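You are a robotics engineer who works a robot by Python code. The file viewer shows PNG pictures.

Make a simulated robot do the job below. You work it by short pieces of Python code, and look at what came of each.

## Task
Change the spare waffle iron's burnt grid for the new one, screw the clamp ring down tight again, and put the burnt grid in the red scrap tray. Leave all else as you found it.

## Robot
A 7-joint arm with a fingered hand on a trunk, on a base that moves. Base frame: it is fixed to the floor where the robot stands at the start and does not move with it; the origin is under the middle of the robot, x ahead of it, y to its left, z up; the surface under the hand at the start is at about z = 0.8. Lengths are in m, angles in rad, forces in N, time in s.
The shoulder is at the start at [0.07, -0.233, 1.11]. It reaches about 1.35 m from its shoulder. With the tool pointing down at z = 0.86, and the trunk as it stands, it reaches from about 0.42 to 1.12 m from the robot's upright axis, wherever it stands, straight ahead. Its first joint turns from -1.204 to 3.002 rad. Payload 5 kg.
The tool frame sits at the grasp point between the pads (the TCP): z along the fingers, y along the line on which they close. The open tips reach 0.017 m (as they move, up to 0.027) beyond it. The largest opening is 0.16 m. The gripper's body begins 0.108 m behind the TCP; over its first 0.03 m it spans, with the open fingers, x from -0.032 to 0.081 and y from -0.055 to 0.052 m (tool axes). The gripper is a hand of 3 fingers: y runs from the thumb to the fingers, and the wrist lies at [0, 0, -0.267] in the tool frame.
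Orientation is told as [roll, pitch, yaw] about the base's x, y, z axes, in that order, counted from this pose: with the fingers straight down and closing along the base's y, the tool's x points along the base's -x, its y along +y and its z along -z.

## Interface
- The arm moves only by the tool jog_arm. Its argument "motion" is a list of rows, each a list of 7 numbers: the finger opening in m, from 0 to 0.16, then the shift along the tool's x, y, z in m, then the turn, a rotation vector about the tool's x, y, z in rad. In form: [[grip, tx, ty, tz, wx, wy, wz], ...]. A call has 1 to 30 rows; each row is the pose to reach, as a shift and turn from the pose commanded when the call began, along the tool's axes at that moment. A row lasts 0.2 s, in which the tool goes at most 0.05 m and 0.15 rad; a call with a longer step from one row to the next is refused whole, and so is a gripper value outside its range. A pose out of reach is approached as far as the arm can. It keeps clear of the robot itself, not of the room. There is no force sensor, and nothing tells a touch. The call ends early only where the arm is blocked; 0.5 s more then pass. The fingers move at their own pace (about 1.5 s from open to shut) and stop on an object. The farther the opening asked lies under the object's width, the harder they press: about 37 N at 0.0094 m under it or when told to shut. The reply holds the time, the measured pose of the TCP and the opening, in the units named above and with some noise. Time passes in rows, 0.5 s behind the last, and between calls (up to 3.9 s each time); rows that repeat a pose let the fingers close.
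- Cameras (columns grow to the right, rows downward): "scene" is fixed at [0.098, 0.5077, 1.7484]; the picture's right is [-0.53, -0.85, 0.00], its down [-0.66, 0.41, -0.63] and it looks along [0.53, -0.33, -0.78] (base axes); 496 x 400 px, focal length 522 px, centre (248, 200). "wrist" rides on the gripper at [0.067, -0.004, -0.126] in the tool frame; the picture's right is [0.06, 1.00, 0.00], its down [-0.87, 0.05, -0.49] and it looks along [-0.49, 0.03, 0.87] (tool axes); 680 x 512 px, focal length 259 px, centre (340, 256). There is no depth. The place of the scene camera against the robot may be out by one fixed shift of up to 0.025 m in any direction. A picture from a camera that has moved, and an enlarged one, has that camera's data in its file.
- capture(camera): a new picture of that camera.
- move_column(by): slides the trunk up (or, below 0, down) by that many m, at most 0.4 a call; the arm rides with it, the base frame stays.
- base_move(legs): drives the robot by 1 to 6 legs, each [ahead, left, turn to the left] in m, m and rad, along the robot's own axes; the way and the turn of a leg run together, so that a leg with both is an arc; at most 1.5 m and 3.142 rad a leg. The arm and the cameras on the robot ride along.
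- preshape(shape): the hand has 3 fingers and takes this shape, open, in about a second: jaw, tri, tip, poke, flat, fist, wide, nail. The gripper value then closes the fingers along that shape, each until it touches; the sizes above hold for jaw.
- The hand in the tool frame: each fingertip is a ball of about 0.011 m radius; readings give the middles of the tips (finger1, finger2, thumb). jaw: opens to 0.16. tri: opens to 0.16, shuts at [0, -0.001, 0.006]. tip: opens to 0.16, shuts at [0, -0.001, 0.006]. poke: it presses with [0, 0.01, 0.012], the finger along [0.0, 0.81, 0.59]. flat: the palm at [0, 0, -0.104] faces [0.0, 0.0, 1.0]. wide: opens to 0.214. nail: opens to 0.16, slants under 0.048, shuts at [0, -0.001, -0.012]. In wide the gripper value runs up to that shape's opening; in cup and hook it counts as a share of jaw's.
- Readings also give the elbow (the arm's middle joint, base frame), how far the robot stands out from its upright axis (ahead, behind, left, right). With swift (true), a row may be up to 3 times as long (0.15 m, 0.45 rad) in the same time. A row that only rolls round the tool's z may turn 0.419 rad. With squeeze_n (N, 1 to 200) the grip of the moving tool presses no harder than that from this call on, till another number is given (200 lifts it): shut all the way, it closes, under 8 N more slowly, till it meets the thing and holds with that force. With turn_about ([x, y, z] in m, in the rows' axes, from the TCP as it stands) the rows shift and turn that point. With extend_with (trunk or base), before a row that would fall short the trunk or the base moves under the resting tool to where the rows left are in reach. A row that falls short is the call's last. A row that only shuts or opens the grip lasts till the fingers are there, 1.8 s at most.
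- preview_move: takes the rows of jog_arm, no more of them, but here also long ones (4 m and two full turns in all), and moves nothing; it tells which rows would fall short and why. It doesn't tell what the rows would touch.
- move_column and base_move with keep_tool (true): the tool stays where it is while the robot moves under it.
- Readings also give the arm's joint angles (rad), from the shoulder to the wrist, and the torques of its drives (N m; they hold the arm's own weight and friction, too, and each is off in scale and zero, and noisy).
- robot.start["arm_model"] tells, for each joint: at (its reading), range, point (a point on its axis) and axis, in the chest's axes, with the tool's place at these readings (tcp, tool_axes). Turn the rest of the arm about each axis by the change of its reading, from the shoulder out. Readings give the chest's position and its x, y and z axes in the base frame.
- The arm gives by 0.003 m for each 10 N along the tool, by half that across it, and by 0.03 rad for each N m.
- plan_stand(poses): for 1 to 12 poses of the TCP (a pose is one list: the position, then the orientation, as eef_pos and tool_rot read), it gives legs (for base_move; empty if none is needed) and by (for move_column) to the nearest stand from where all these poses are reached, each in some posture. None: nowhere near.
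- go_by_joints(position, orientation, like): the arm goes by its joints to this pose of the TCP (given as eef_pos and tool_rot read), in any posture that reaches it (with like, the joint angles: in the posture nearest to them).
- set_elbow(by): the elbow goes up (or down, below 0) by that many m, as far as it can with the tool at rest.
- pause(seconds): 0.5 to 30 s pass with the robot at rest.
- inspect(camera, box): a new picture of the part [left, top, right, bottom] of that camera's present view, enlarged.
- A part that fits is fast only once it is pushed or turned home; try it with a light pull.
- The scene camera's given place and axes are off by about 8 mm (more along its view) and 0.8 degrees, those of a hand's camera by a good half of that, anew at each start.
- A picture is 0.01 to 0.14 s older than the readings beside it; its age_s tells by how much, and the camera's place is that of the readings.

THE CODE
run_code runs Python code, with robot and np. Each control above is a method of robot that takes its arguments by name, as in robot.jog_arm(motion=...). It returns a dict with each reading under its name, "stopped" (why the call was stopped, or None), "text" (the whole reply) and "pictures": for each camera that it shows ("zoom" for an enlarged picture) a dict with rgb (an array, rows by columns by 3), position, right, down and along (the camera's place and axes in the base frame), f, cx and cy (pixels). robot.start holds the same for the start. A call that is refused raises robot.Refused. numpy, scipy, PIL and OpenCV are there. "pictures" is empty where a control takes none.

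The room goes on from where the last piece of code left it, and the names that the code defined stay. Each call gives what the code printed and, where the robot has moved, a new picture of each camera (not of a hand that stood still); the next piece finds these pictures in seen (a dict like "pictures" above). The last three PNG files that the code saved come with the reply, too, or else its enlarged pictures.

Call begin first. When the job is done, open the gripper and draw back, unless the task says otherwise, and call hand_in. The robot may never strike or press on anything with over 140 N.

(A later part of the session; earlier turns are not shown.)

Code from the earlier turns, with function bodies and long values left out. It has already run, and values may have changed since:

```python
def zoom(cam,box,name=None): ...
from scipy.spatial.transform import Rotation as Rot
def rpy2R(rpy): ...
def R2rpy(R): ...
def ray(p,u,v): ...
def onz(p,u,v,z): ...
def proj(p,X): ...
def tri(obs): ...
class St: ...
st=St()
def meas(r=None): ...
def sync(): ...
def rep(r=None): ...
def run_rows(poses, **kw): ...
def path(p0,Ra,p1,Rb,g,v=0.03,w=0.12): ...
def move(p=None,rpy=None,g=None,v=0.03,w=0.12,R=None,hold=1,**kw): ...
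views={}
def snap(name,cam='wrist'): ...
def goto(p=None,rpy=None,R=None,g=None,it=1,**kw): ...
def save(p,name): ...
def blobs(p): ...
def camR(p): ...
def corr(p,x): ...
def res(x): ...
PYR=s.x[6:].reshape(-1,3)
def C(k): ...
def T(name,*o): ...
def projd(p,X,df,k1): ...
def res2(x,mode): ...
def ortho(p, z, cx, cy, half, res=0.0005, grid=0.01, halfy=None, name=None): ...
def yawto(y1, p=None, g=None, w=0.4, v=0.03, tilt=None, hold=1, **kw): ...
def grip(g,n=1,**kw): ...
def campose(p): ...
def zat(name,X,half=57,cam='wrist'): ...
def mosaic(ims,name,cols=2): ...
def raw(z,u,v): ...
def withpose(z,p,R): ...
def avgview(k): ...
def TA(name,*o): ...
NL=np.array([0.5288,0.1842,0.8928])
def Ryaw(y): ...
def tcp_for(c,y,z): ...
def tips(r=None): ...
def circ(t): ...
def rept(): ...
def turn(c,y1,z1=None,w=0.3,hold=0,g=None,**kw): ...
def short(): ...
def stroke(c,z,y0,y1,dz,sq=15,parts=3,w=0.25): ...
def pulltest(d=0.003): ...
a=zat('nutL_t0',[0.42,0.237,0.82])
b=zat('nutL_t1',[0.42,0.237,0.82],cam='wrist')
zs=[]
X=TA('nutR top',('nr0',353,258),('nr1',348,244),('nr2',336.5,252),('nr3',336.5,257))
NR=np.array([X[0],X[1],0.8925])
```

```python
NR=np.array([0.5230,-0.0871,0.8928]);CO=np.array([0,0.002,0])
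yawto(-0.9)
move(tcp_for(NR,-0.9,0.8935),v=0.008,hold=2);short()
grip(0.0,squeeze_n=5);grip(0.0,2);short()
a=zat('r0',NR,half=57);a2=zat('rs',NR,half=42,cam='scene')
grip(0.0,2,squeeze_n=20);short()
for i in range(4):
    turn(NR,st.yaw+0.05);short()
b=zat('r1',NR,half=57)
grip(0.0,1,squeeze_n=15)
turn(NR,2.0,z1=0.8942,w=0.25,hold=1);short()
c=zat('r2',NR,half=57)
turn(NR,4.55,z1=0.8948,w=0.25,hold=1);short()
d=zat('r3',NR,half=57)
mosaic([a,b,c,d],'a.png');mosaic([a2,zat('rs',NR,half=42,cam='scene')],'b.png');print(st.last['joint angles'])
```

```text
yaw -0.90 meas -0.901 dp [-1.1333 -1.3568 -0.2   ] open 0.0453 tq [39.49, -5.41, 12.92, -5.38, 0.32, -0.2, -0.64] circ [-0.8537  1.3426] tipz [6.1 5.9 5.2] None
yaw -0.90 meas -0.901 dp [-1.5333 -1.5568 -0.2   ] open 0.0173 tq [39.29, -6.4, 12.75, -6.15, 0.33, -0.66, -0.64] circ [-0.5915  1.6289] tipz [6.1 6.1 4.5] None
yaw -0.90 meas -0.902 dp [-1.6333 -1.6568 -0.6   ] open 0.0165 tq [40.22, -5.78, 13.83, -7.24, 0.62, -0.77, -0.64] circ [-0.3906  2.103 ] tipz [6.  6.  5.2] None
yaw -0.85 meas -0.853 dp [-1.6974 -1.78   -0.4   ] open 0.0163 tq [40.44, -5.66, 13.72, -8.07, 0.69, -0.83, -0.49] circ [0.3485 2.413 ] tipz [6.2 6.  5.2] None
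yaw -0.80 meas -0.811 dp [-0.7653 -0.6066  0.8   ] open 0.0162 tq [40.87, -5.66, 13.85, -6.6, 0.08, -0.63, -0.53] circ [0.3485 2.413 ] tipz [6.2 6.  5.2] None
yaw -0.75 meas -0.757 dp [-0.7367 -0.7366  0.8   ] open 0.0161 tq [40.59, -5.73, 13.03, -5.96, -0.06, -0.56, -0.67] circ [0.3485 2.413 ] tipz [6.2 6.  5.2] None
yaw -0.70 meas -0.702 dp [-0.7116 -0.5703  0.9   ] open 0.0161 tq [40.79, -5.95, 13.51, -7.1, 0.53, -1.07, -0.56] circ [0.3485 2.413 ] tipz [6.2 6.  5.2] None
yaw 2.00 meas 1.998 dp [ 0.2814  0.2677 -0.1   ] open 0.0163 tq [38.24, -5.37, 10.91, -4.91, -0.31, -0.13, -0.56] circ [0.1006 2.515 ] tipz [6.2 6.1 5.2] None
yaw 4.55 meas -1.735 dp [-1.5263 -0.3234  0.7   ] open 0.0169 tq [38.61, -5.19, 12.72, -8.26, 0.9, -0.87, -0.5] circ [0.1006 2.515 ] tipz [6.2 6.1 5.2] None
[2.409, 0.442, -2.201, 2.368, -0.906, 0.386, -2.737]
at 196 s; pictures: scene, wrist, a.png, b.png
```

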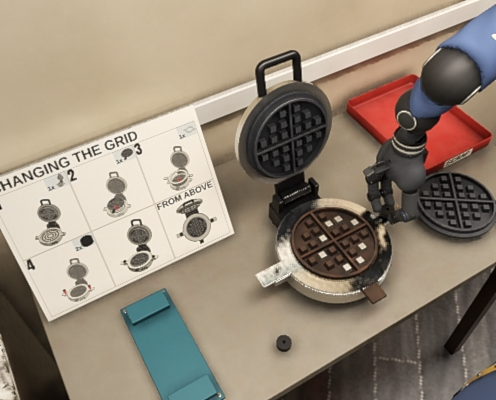

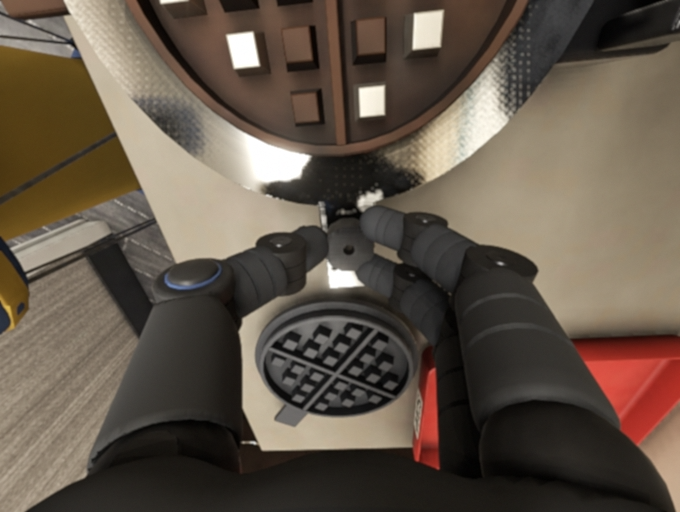

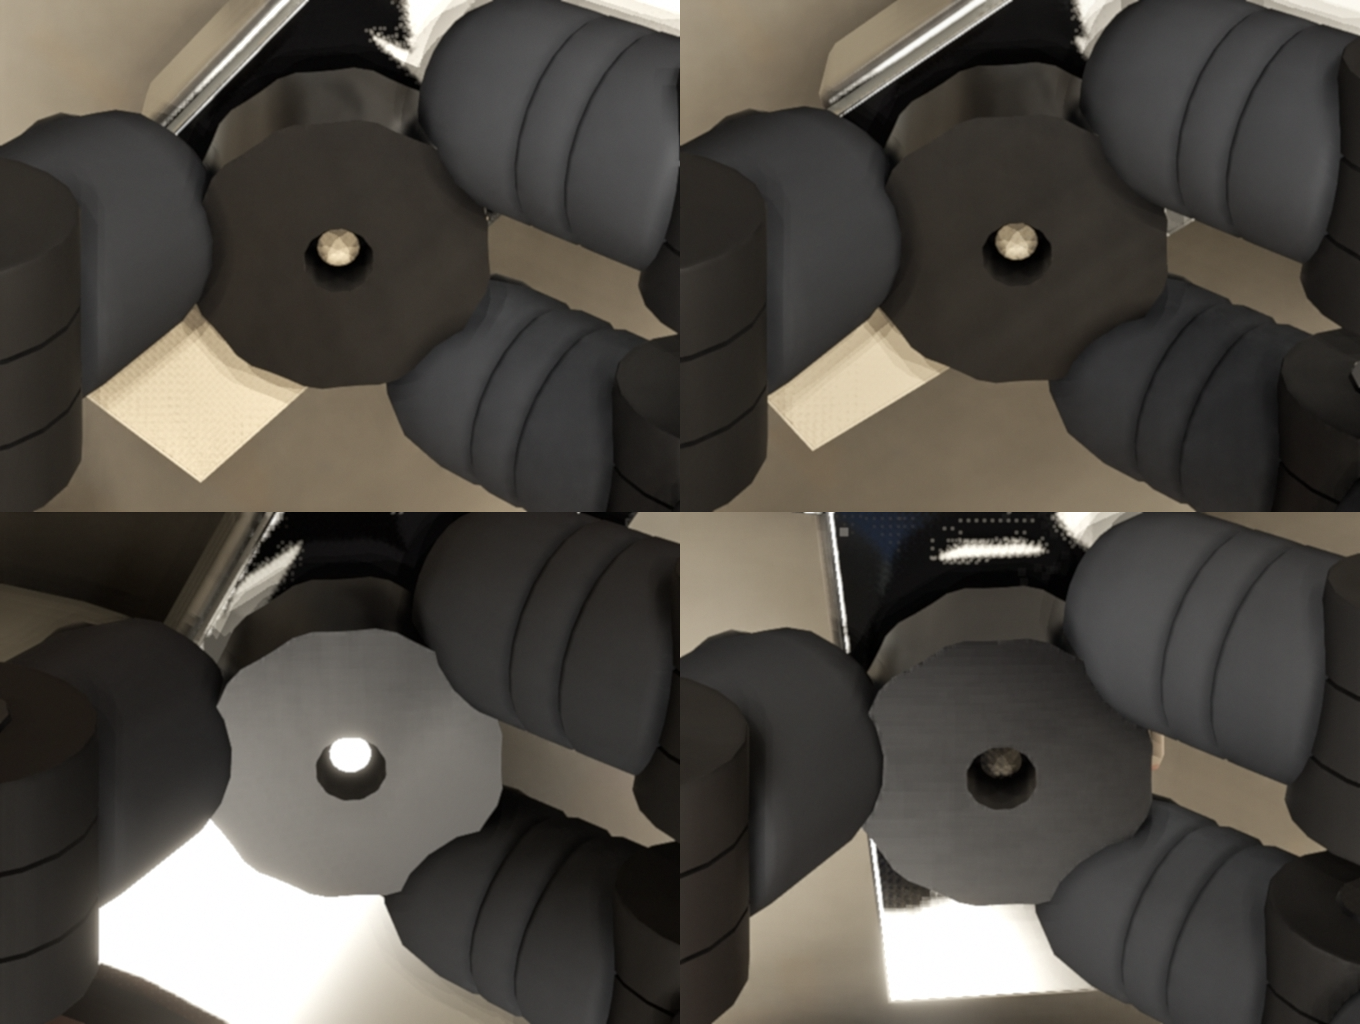

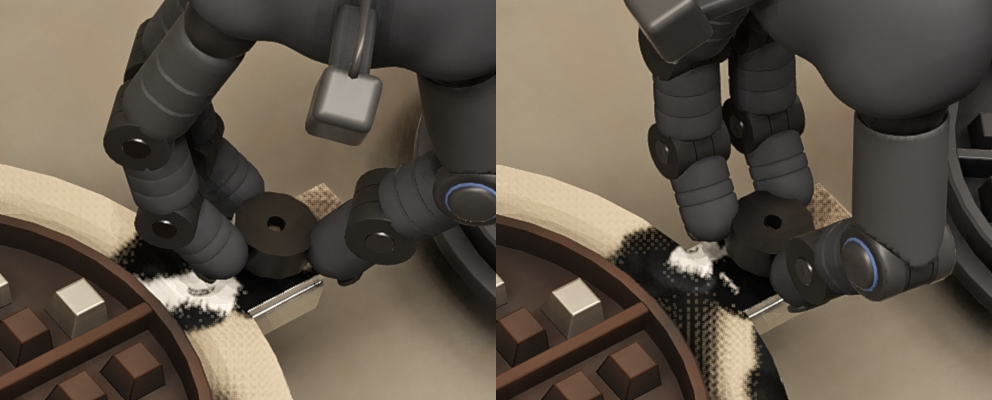

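```python
zc=0.8948
for k in range(3):
    stroke(NR,zc,-0.9,4.55,0.0013,parts=1);zc+=0.0013
pulltest(0.003)
a=zat('r4',NR+[0,0,0.005],half=57)
print('turns',4*5.45/2/np.pi)
free=st.last['eef_pos'][2]-st.p[2]>-0.0008
if not free:
    move(st.p-[0,0,0.003],v=0.002)
    stroke(NR,zc,-0.9,0.2,0.0003,parts=1)
    pulltest(0.003)
    for y in [1.3,2.4,3.5,4.55]:
        turn(NR,y,w=0.25,hold=1);short()
b=zat('r5',NR+[0,0,0.005],half=57)
mosaic([a,b],'a.png');save(zat('rs',NR,half=42,cam='scene'),'b.png')
```

```text
yaw -0.90 meas -0.904 dp [-1.3333 -0.7568 -0.5   ] open 0.0172 tq [40.55, -7.02, 13.16, -6.74, 0.68, -1.03, -0.61] circ [0.5488 2.0214] tipz [6.8 5.9 6.1] None
yaw 4.55 meas -1.731 dp [-1.1263 -0.8234 -0.2   ] open 0.0166 tq [39.02, -2.8, 11.9, -7.75, 0.37, -0.84, -0.67] circ [0.2733 1.9045] tipz [6.  5.9 6.1] None
yaw -0.90 meas -0.900 dp [-0.6333  0.2432  0.5   ] open 0.0174 tq [40.2, -6.26, 13.38, -7.14, 0.49, -0.81, -0.7] circ [-0.6998  1.4532] tipz [5.8 5.9 5.6] None
yaw 4.55 meas -1.736 dp [ 0.1737  0.1766 -0.3   ] open 0.0158 tq [37.48, -5.46, 11.85, -7.65, 0.39, -0.76, -0.66] circ [0.4038 1.2332] tipz [5.8 6.2 5.1] None
yaw -0.90 meas -0.907 dp [-0.7333 -0.2568  2.4   ] open 0.0171 tq [40.29, -6.72, 13.16, -7.47, 0.52, -0.9, -0.64] circ [0.0798 2.1385] tipz [7.  6.1 4.9] None
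yaw 4.55 meas -1.735 dp [-0.9263  0.3766  0.3   ] open 0.0168 tq [37.81, -4.65, 10.6, -7.29, -0.32, -0.71, -0.43] circ [-0.9357  1.7242] tipz [6.  6.1 4.9] None
yaw 4.55 meas -1.735 dp [-0.8263 -0.4234 -1.9   ] open 0.0165 tq [41.05, -4.71, 12.27, -8.78, -0.31, -1.08, -0.67] circ [-0.9357  1.7242] tipz [6.  6.1 4.9] None
turns 3.4695777594033186
yaw -0.90 meas -0.907 dp [-1.0333 -0.4568  0.4   ] open 0.0187 tq [39.74, -5.7, 12.51, -4.25, 0.28, 0.2, -0.71] circ [-0.9425  0.3227] tipz [5.4 5.5 4.7] None
yaw 0.20 meas 0.199 dp [-1.7973 -1.2399 -1.2   ] open 0.0183 tq [39.22, -3.73, 11.15, -6.89, -1.14, -0.76, -0.51] circ [-0.2458  1.5145] tipz [5.9 5.5 4.3] None
yaw 0.20 meas 0.199 dp [-1.6973  0.5601 -2.    ] open 0.018 tq [44.62, -5.05, 15.85, -9.32, -0.06, -0.83, -0.63] circ [-0.2458  1.5145] tipz [5.9 5.5 4.3] None
yaw 1.30 meas 1.302 dp [-1.8271 -0.365  -1.3   ] open 0.0168 tq [43.31, -3.7, 15.51, -9.47, 0.5, -1.25, -0.51] circ [-0.2458  1.5145] tipz [5.9 5.5 4.3] None
yaw 2.40 meas 2.402 dp [-1.3509 -1.4748 -1.    ] open 0.0169 tq [41.81, -5.36, 15.18, -8.3, 0.95, -0.66, -0.49] circ [-0.2458  1.5145] tipz [5.9 5.5 4.3] None
yaw 3.50 meas -2.784 dp [ 0.6016 -0.8729  2.2   ] open 0.0174 tq [37.65, -5.81, 11.46, -6.41, 0.33, -0.11, -0.57] circ [-0.7479  1.3033] tipz [6.3 5.5 4.3] None
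yaw 4.55 meas -1.738 dp [-1.0263  0.3766  0.4   ] open 0.0177 tq [37.25, -6.76, 12.05, -6.21, 0.82, 0.02, -0.63] circ [-0.7799  0.4806] tipz [6.3 5.5 4.1] None
at 249 s; pictures: scene, wrist, a.png, b.png
```

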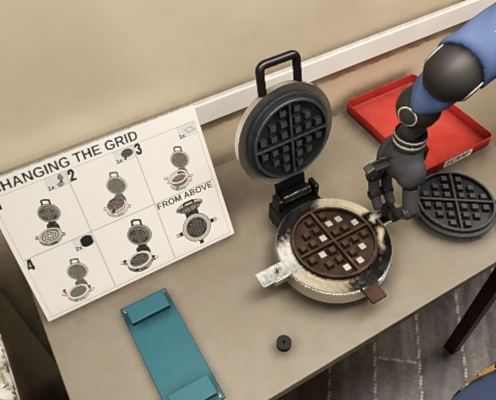

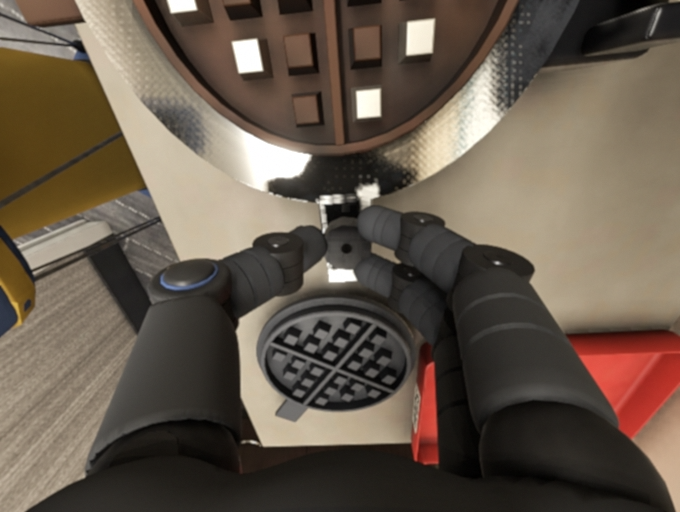

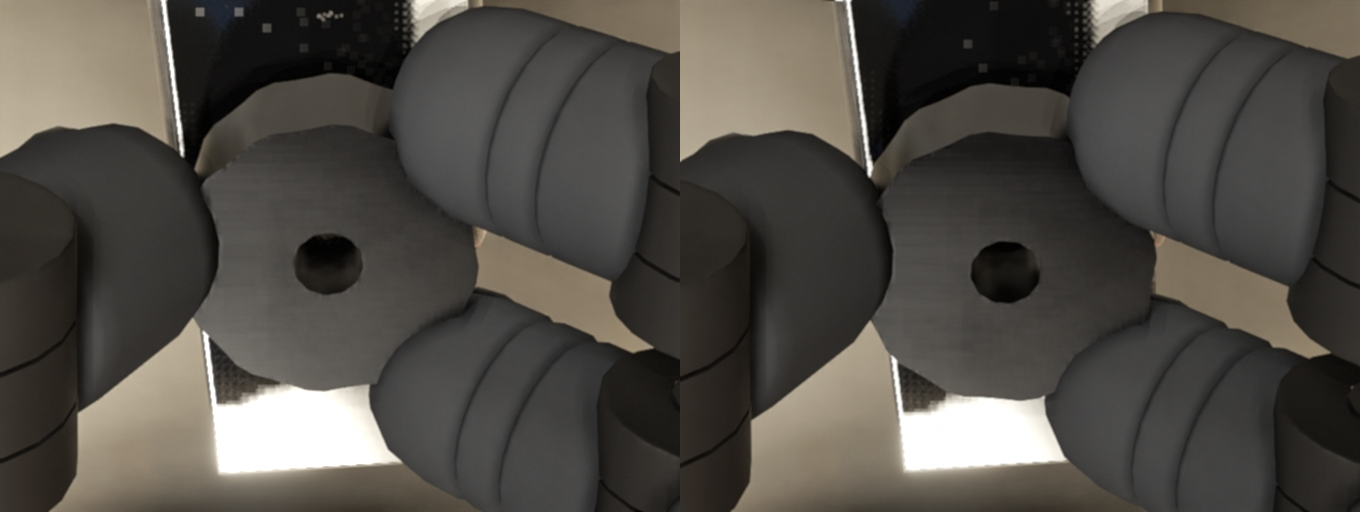

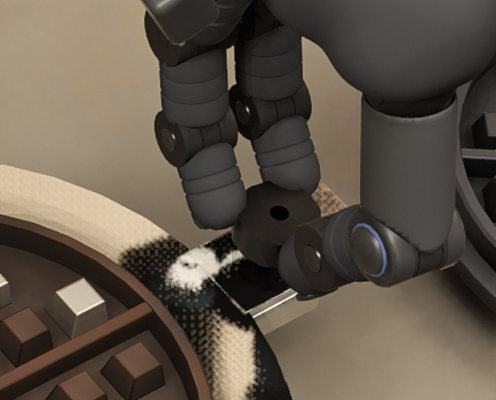

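```python
move(st.p+[0,0,0.004],v=0.002);short()
if st.last['eef_pos'][2]-st.p[2]>-0.0015:
    move(st.p+[0,0,0.01],v=0.003);short()
    move(st.p+[0,0,0.035],v=0.01);short()
    a2=zat('rs',NR,half=42,cam='scene')
    yawto(np.pi,[0.45,0.1,0.96]);move([0.41,0.31,0.95])
    move([0.41,0.31,0.835],v=0.015,hold=2);short()
    for z in np.arange(0.825,0.815,-0.0015):
        move([0.41,0.31,z],hold=1);print('%.4f'%z,end=' ');short()
        if st.last['eef_pos'][2]-z>0.0026: break
    save(zat('pl',st.p,half=57),'a.png');save(a2,'b.png')
```

```text
yaw 4.55 meas -1.742 dp [0.1737 0.0766 0.9   ] open 0.0177 tq [37.68, -4.7, 11.06, -6.11, 0.29, -0.15, -0.57] circ [-0.7746  0.616 ] tipz [6.3 5.5 4.3] None
yaw 4.55 meas -1.739 dp [-0.4263 -0.9234  0.3   ] open 0.0177 tq [36.69, -5.82, 11.52, -6.64, 0.22, -0.14, -0.6] circ [-0.7746  0.616 ] tipz [6.3 5.5 4.3] None
yaw 4.55 meas -1.741 dp [-0.9263 -1.2234  0.4   ] open 0.0177 tq [35.75, -6.4, 11.11, -7.67, 0.11, -0.14, -0.66] circ [-0.7746  0.616 ] tipz [6.3 5.5 4.3] None
yaw 3.14 meas 3.137 dp [ 1.1 -0.9  0.1] open 0.018 tq [36.84, 17.78, 12.83, -6.26, 0.28, -0.25, -0.6] circ [-0.6224  0.6186] tipz [7.1 5.5 4.2] None
0.8250 yaw 3.14 meas 3.137 dp [ 0.6 -0.4  2.2] open 0.018 tq [37.2, 17.04, 12.61, -5.6, 0.31, -0.24, -0.65] circ [-0.6224  0.6186] tipz [7.1 5.5 4.2] None
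0.8235 yaw 3.14 meas 3.137 dp [ 1.1 -0.2  0.3] open 0.0181 tq [36.9, 17.36, 12.52, -6.4, 0.33, -0.29, -0.66] circ [-1.3054  0.3583] tipz [5.9 5.5 4.2] None
0.8220 yaw 3.14 meas 3.137 dp [ 1.4 -0.1  0.8] open 0.018 tq [37.56, 17.24, 12.95, -6.47, 0.13, -0.12, -0.62] circ [-1.3054  0.3583] tipz [5.9 5.5 4.2] None
0.8205 yaw 3.14 meas 3.137 dp [ 1.1 -0.4  2.9] open 0.0182 tq [36.34, 17.37, 11.11, -6.18, 0.05, -0.31, -0.61] circ [-1.3054  0.3583] tipz [5.9 5.5 4.2] None
at 263 s; pictures: scene, wrist, a.png, b.png
```

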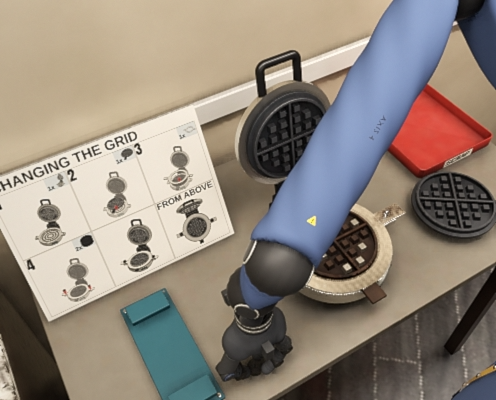

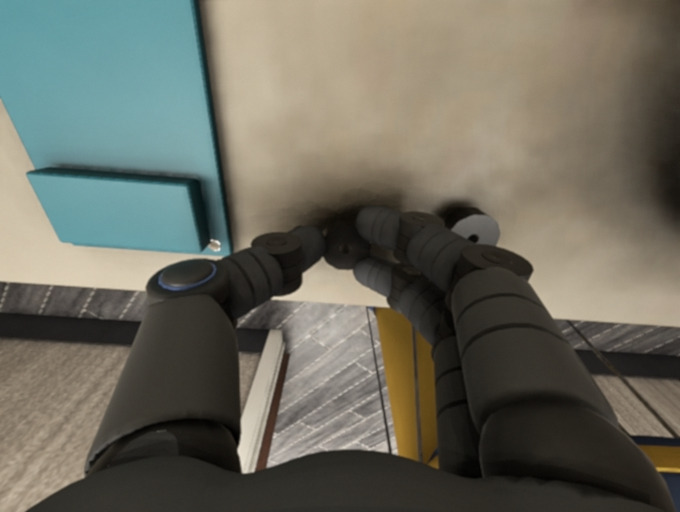

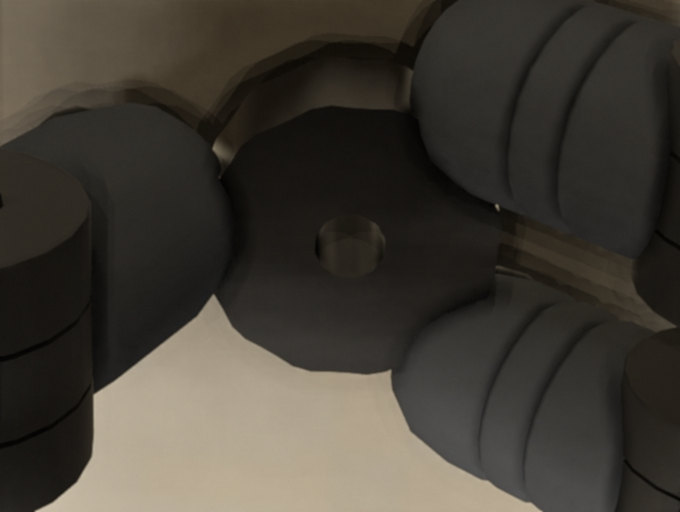

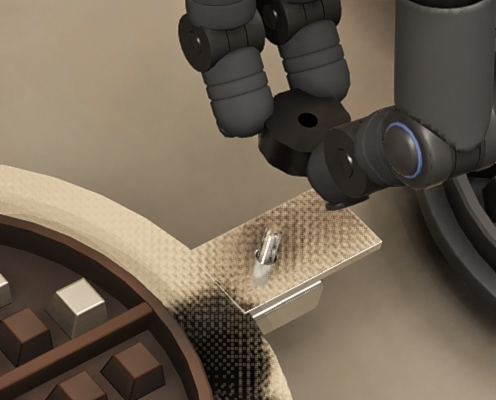

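```python
grip(0.038);move([0.41,0.31,0.86],v=0.01,hold=2)
a=zat('nutR_t0',[0.41,0.31,0.82]);
move([0.43,0.28,0.96]);grip(0.10)
yawto(0.0,[0.44,-0.11,0.96],v=0.025)
move([0.44,-0.11,0.89],v=0.015,hold=2);short()
b=zat('earR_side',[0.523,-0.1,0.872],half=57)
snap('v10')
mosaic([a,b],'a.png')
```

```text
yaw 0.00 meas -0.005 dp [ 1.7  1.  64.5] open 0.0968 tq [24.1, -2.76, 4.92, -7.86, 0.26, -0.21, -0.59] circ [2.4379 0.5322] tipz [4.6 6.3 5. ] None
at 275 s; pictures: scene, wrist, a.png
```

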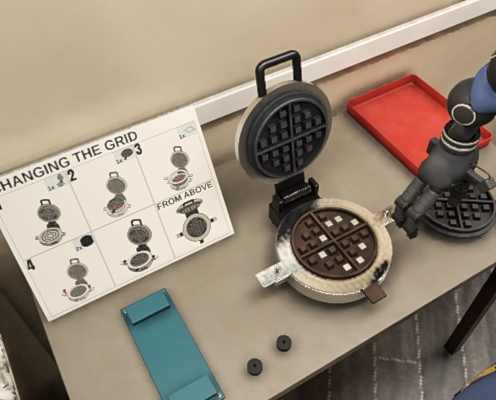

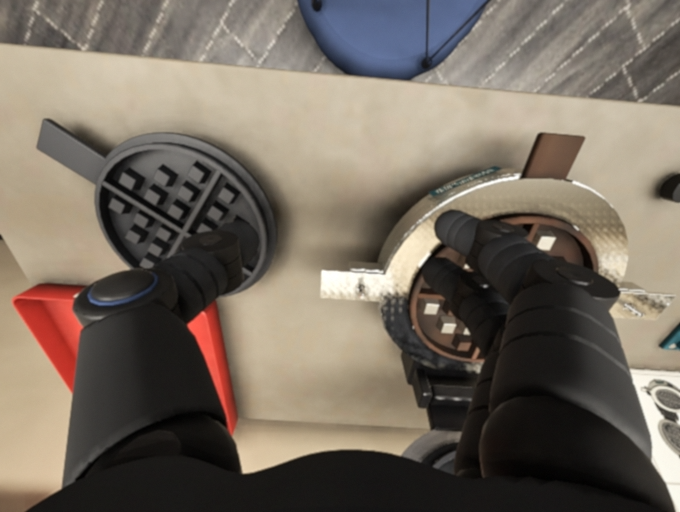

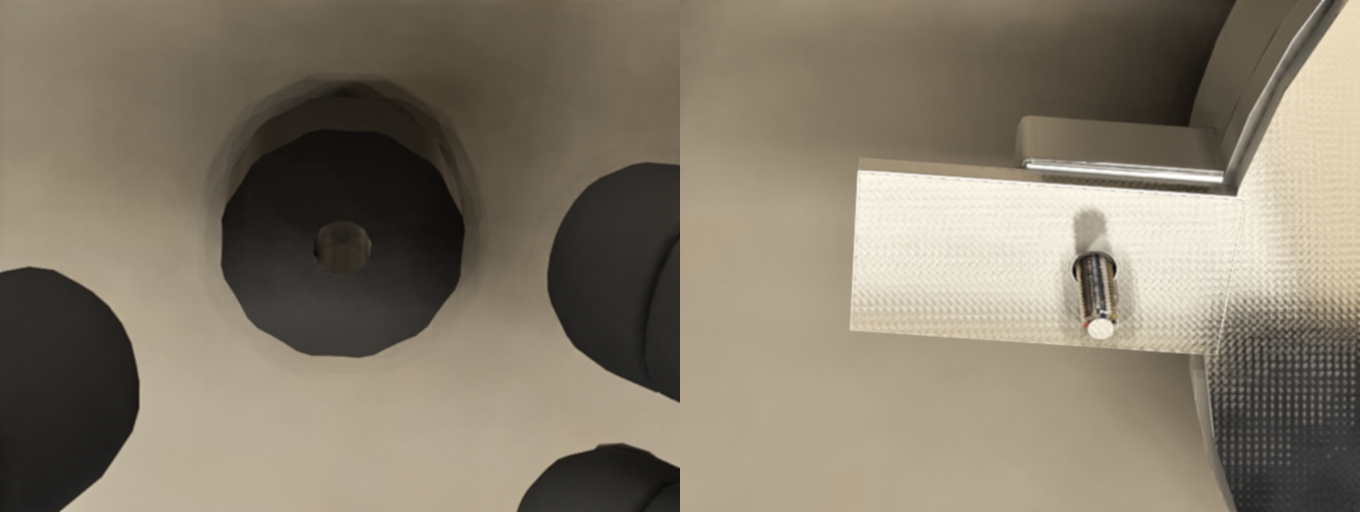

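```python
print(st.last['text']);print(st.last.keys())
```

```text
time: 275.2
eef_pos: [0.4417, -0.109, 0.9545]
tool_rot: [-0.004, 0.016, -0.005]
opening: 0.0968
shape: jaw
fingertips: [[0.0155, 0.0607, 0.0046], [-0.0156, 0.0594, 0.0063], [0.0003, -0.061, 0.005]]
joint angles: [2.868, 0.248, -2.55, 2.51, -0.407, 0.511, 1.913]
joint torques: [24.1, -2.76, 4.92, -7.86, 0.26, -0.21, -0.59]
elbow: [0.2484, -0.3511, 1.6313]
out of reach, approached as far as the arm can: row 1 (row 1: joint 3, 4 at its end (1 is at the shoulder); short by 0.008 m and 0.017 rad)
joints allow a turn about the tool's z of: [1.047, -4.887]
trunk travel left (down, up): [-0.5, 0.44]
robot x, y, heading: [0.0001, -0.0005, 0.001]
stands out: [0.506, 0.28, 0.28, 0.449]
chest position: [0.0032, -0.0032, 1.1101]
chest axes: [[1.0, 0.0, -0.0025], [0.0, 1.0, 0.0027], [0.0025, -0.0027, 1.0]]
dict_keys(['stopped', 'text', 'time', 'eef_pos', 'tool_rot', 'opening', 'shape', 'fingertips', 'joint angles', 'joint torques', 'elbow', 'out of reach, approached as far as the arm can', "joints allow a turn about the tool's z of", 'trunk travel left (down, up)', 'robot x, y, heading', 'stands out', 'chest position', 'chest axes', 'pictures'])
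at 275 s; pictures: none, as the robot has not moved
```

```python
_rr=run_rows
def run_rows(poses,**kw):
    for i in range(0,len(poses),30):
        ch=poses[i:i+30];rows=[]
        for g,p,R in ch:
            rows.append([float(g)]+list(map(float,st.R.T@(p-st.p)))+list(map(float,Rot.from_matrix(st.R.T@R).as_rotvec())))
        r=robot.jog_arm(motion=rows,**kw);st.last=r
        st.g,st.p,st.R=ch[-1][0],np.array(ch[-1][1]),ch[-1][2]
        if r['stopped'] or 'out of reach' in r['text']:
            print('STOPPED/SHORT',r['text']);sync();raise RuntimeError('short')
    return r
def resync():
    # commanded pose := mean of the two noisy measures
    p1,R1=meas();p2,R2=campose(robot.capture(camera='wrist')['pictures']['wrist'])
    st.p=(p1+p2)/2;st.R=Rot.from_matrix([R1,R2]).mean().as_matrix()
resync()
move([0.52,-0.05,1.0],[0,0,0]);short()
r=robot.base_move(legs=[[-0.12,0,0]],keep_tool=True);st.last=r;print(r['text'])
resync();move([0.48,0.04,1.0],[0,0,0],g=0.16,hold=4);short();snap('v11')
b=blobs(views['v11']);pr=proj(C('v11'),PYR);d=b[None]-pr[:,None];j=np.linalg.norm(d,axis=2).argmin(1);print(d[np.arange(8),j])
```

```text
yaw 0.00 meas 0.004 dp [-1.   0.6  0.9] open 0.0968 tq [32.18, -3.79, 8.89, -9.68, 0.35, -0.27, -0.62] circ [2.4379 0.5322] tipz [4.6 6.3 5. ] None
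time: 279.5
eef_pos: [0.519, -0.0512, 1.0001]
tool_rot: [-0.001, 0.001, 0.004]
opening: 0.0968
shape: jaw
fingertips: [[0.0155, 0.0607, 0.0046], [-0.0156, 0.0594, 0.0063], [0.0003, -0.061, 0.005]]
joint angles: [2.545, 0.312, -2.304, 2.047, -0.845, 0.658, 1.63]
joint torques: [38.64, -1.81, 10.49, -9.53, 0.32, -0.28, -0.66]
elbow: [0.2729, -0.3777, 1.5429]
trunk travel left (down, up): [-0.5, 0.44]
robot x, y, heading: [-0.1192, -0.0007, -0.004]
stands out: [0.695, 0.28, 0.28, 0.474]
chest position: [-0.1186, -0.0025, 1.1093]
chest axes: [[1.0, -0.0009, -0.003], [0.0009, 1.0, 0.0025], [0.003, -0.0025, 1.0]]
yaw 0.00 meas 0.004 dp [-0.6  0.6 -0.9] open 0.1597 tq [39.54, 3.8, 11.11, -9.54, 0.38, -0.24, -0.73] circ [-1.7626 -0.3402] tipz [7.5 6.4 5.1] None
[[  0.4213  -1.6465]
 [  0.3987  -1.6019]
 [ 26.9583 -24.8423]
 [-15.9743 -51.5025]
 [ 22.3638  18.327 ]
 [  0.5774  -2.2984]
 [  0.319   -1.785 ]
 [-30.5408  14.6748]]
at 281 s; pictures: scene, wrist
```

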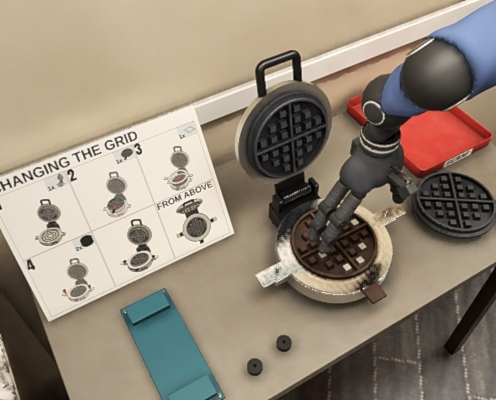

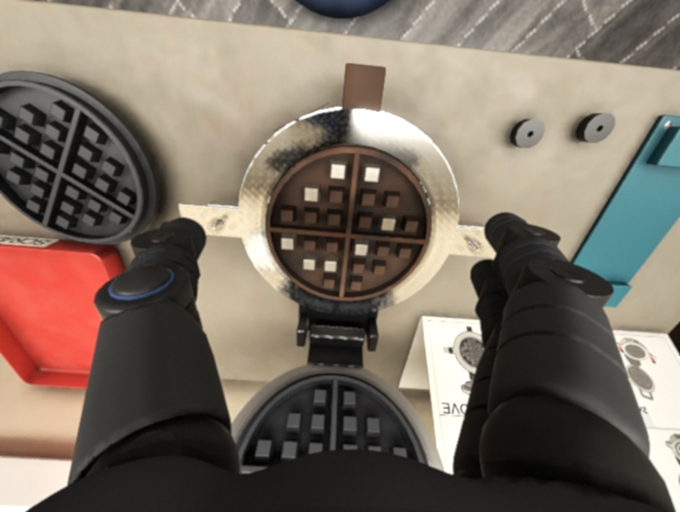

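```python
IC=np.array([(NL[0]+NR[0])/2,(NL[1]+NR[1])/2]);IY=-np.arctan2(NL[0]-NR[0],NL[1]-NR[1]);print(IC,IY)
st.last=robot.preshape(shape='wide');st.g=0.214
move([0.52,IC[1],1.0],[0,0,0],hold=3);
for g in [0.214,0.195,0.175,0.16,0.214]:
    grip(g);print(g,st.last['opening'],tips().tolist())
z=zat('top0',[IC[0],IC[1],0.88],half=190)
ortho(avgview('top0'),0.8745,IC[0],IC[1],0.15,res=0.0003,grid=0.02,halfy=0.19,name='a.png')
zat('ws',st.p,half=90,cam='scene');save(views['ws'],'b.png')
```

```text
[0.5259 0.0486] -0.021375291659090186
0.214 0.2129 [[0.0156, 0.1189, -0.0111], [-0.0148, 0.1188, -0.0114], [-0.0003, -0.1188, -0.0155]]
0.195 0.196 [[0.0142, 0.1079, -0.0051], [-0.0155, 0.1076, -0.0055], [-0.0001, -0.1097, -0.0069]]
0.175 0.1741 [[0.0153, 0.0957, 0.0019], [-0.0154, 0.0977, 0.0015], [-0.0005, -0.0992, -0.0004]]
0.16 0.1585 [[0.0152, 0.0912, 0.0055], [-0.0147, 0.0898, 0.0059], [-0.0002, -0.0916, 0.0046]]
0.214 0.2118 [[0.0151, 0.117, -0.0105], [-0.0145, 0.117, -0.0114], [0.0002, -0.119, -0.0149]]
at 289 s; pictures: scene, wrist, a.png, b.png
```

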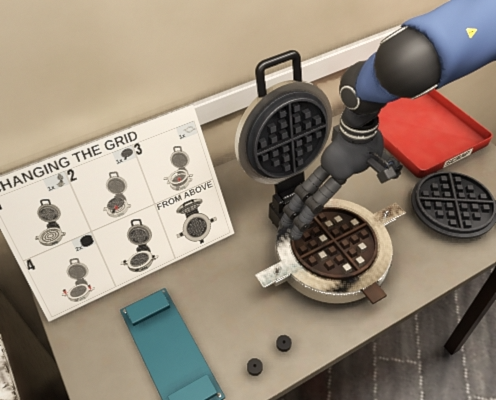

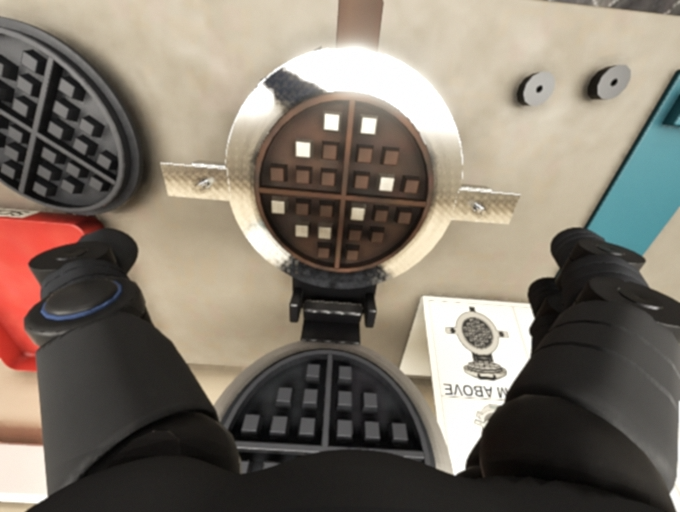

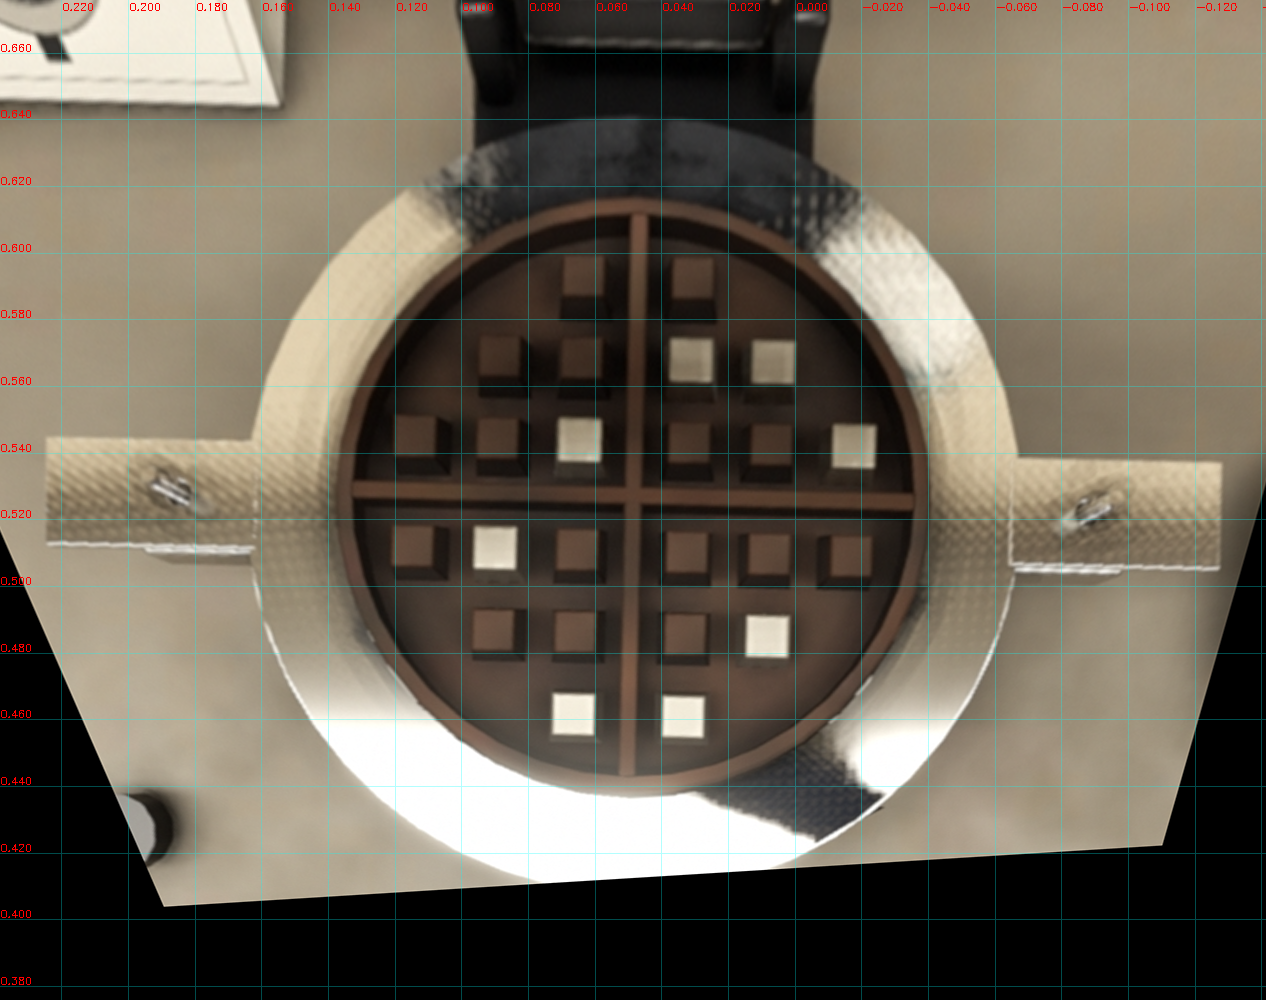

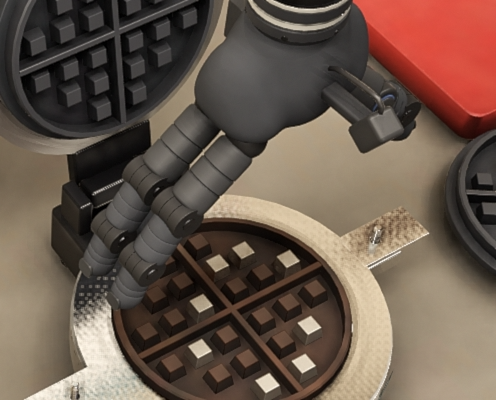

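```python
a=zoom('scene',[408,165,496,245]);views['sg']=a
move([0.47,0.30,1.0],[0,0,0],g=0.214,hold=3);snap('v12');z=zat('rest0',[0.52,0.42,0.82],half=150)
yawto(np.pi/2,[0.52,0.36,0.98],hold=3);snap('v13');z2=zat('rest1',[0.52,0.42,0.82],half=200)
save(a,'a.png');mosaic([z,z2],'b.png')
```

```text
at 295 s; pictures: scene, wrist, a.png, b.png
```

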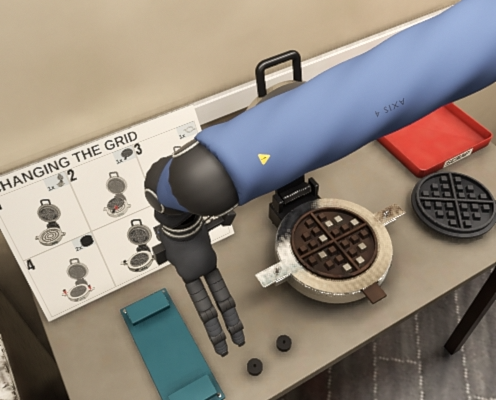

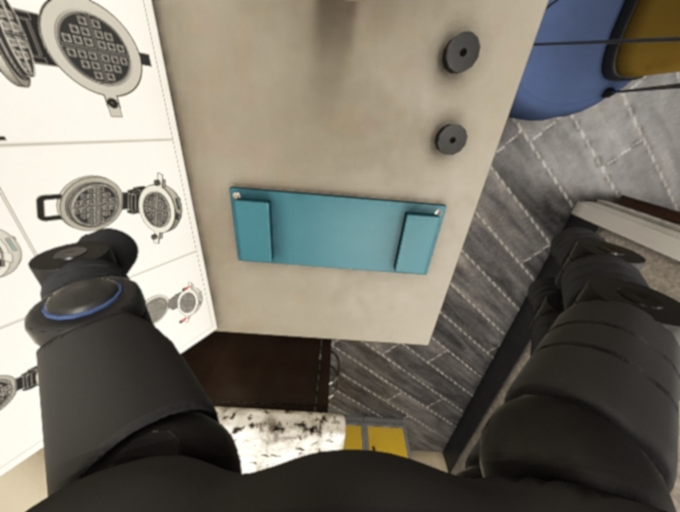

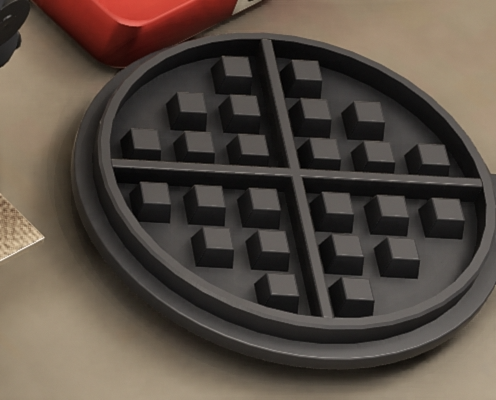

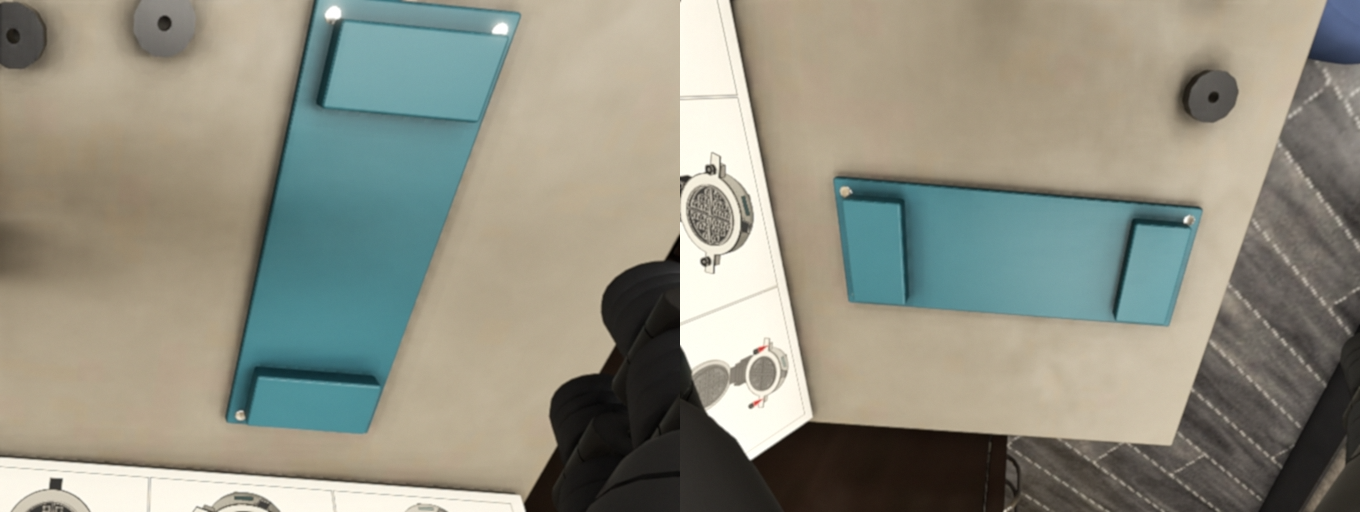

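```python
TA('front block top, inner right',('rest0',323,105),('rest1',455,222))
TA('front block top, inner left',('rest0',477,120),('rest1',440,320))
TA('front block top, outer right',('rest0',344,22),('rest1',510,227))
TA('back block top, inner right',('rest0',256,377),('rest1',222,203))
TA('back block top, inner left',('rest0',382,386),('rest1',225,304))
TA('plate back right',('rest0',227,421),('rest1',155,179))
print('card',onz(avgview('rest1'),132,418,0.803),onz(avgview('rest1'),52,0,0.803),'table corner',onz(avgview('rest1'),492,444,0.803))
TA('nutR',('rest0',164,22),('rest1',533,97),('nutR_t0',342.5,248))
print(st.last['elbow'],st.last['joint angles'])
```

```text
front block top, inner right [0.442  0.3929 0.8163] [-1.9 -0.3] [-0.2  1.4]
front block top, inner left [0.4425 0.4661 0.8284] [-1.1 -0.3] [-0.1  0.7]
front block top, outer right [0.4046 0.3928 0.8206] [-2.4 -0.3] [-0.3  1.6]
back block top, inner right [0.6015 0.3852 0.8266] [-0.6 -0.2] [-0.   0.5]
back block top, inner left [0.6071 0.4681 0.8198] [-1.4 -0.6] [-0.2  1.1]
plate back right [0.6516 0.3771 0.8079] [-0.5 -0.2] [-0.   0.6]
card [0.7095 0.6099 0.803 ] [0.6986 0.2758 0.803 ] table corner [0.3603 0.6209 0.803 ]
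nutR [0.4101 0.3097 0.8179] [-1.1  0.1] [-0.4  0.2] [-3.3  1.8]
[0.3354, -0.0389, 1.4706] [2.353, -0.295, -2.042, 1.464, -0.908, 0.805, 0.284]
at 295 s; pictures: none, as the robot has not moved
```

```python
yawto(IY,[0.50,0.20,1.0]);move([IC[0],IC[1],0.97]);grip(0.186)
move([IC[0],IC[1],0.90],v=0.015,hold=2);short()
for z in [0.893,0.890,0.888]:
    move([IC[0],IC[1],z],hold=1);short()
grip(0.12,squeeze_n=10);grip(0.12,3);short();print(tips())
a=zoom('wrist',[70,170,240,300]);b=zoom('wrist',[450,170,620,330])
mosaic([a,b],'a.png');save(zoom('scene',[250,190,410,310]),'b.png')
```

```text
yaw -0.02 meas -0.020 dp [ 0.3  -1.65  1.9 ] open 0.186 tq [48.92, 1.94, 15.18, -5.84, 0.21, -0.23, -0.71] circ [ 0.8684 -0.3974] tipz [-2.4 -2.4 -2.9] None
yaw -0.02 meas -0.022 dp [-1.6  -0.75  1.3 ] open 0.186 tq [48.74, 1.1, 15.74, -5.18, 0.36, -0.23, -0.67] circ [ 0.8684 -0.3974] tipz [-2.4 -2.4 -2.9] None
yaw -0.02 meas -0.020 dp [ 0.6  -1.05  0.2 ] open 0.186 tq [48.93, 1.29, 15.11, -5.3, 0.42, -0.19, -0.68] circ [ 0.8684 -0.3974] tipz [-2.4 -2.4 -2.9] None
yaw -0.02 meas -0.020 dp [-0.4  -1.55  0.1 ] open 0.186 tq [49.06, 0.77, 15.15, -6.11, 0.13, -0.16, -0.61] circ [ 0.8684 -0.3974] tipz [-2.4 -2.4 -2.9] None
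yaw -0.02 meas -0.020 dp [ 0.1  -0.15  1.5 ] open 0.1643 tq [47.11, 1.57, 13.51, -4.8, -0.3, -0.18, -0.61] circ [-0.52   0.302] tipz [4.7 4.7 4.3] None
[[ 0.0151  0.0932  0.0047]
 [-0.0149  0.0934  0.0047]
 [-0.0004 -0.0939  0.0043]]
at 307 s; pictures: scene, wrist, a.png, b.png
```

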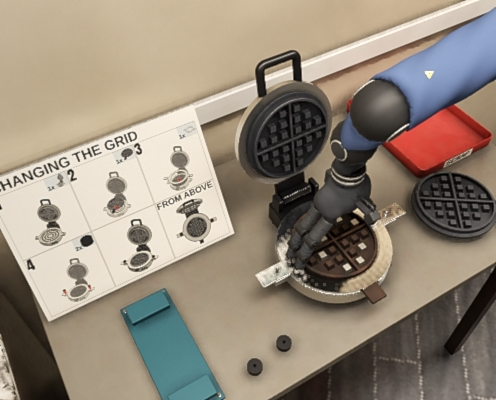

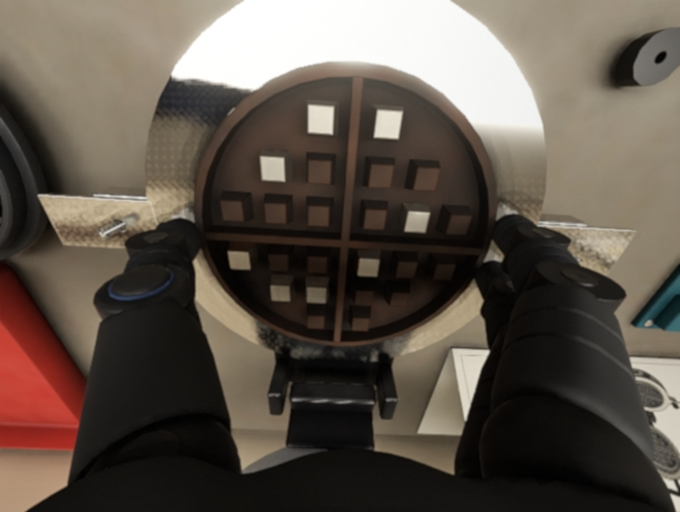

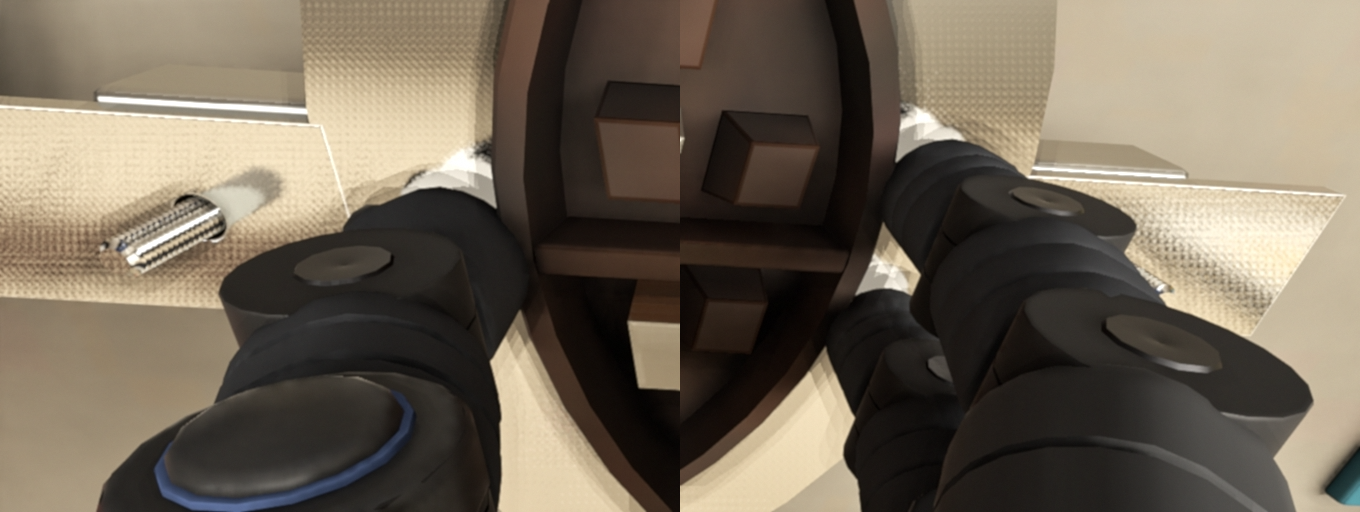

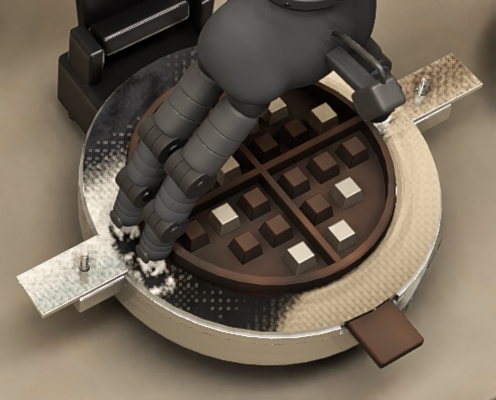

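```python
grip(0.12,3,squeeze_n=30);short()
s0=zoom('scene',[250,190,410,310])
for z in [0.8895,0.891,0.8925,0.894]:
    move([IC[0],IC[1],z],hold=1);short()
s1=zoom('scene',[250,190,410,310])
mosaic([s0,s1],'a.png')
a=zoom('wrist',[20,150,190,280]);b=zoom('wrist',[500,150,670,280]);mosaic([a,b],'b.png')
```

```text
yaw -0.02 meas -0.020 dp [ 0.1  -0.15  1.7 ] open 0.1618 tq [46.81, 1.66, 13.5, -4.9, -0.32, -0.02, -0.61] circ [-0.52   0.302] tipz [4.7 4.7 4.3] None
yaw -0.02 meas -0.022 dp [ 0.   -0.65  0.8 ] open 0.1616 tq [47.96, 0.43, 14.2, -4.5, -0.27, 0.25, -0.64] circ [-0.52   0.302] tipz [4.7 4.7 4.3] None
yaw -0.02 meas -0.022 dp [-0.4  -0.55  0.1 ] open 0.1612 tq [48.26, 0.99, 13.5, -5.41, -0.51, 0.04, -0.59] circ [2.0457 0.4734] tipz [6.  5.7 3.8] None
yaw -0.02 meas -0.022 dp [ 0.5  -0.95  1.1 ] open 0.1599 tq [47.94, 0.85, 13.87, -5.48, -0.29, -0.09, -0.68] circ [-5.1499  0.7015] tipz [6.  5.7 5. ] None
yaw -0.02 meas -0.020 dp [-0.6  -0.15  1.4 ] open 0.1575 tq [47.04, 1.81, 13.57, -4.63, -0.32, -0.23, -0.61] circ [ 1.6203 -0.0365] tipz [5.6 6.  5. ] None
at 311 s; pictures: scene, wrist, a.png, b.png
```

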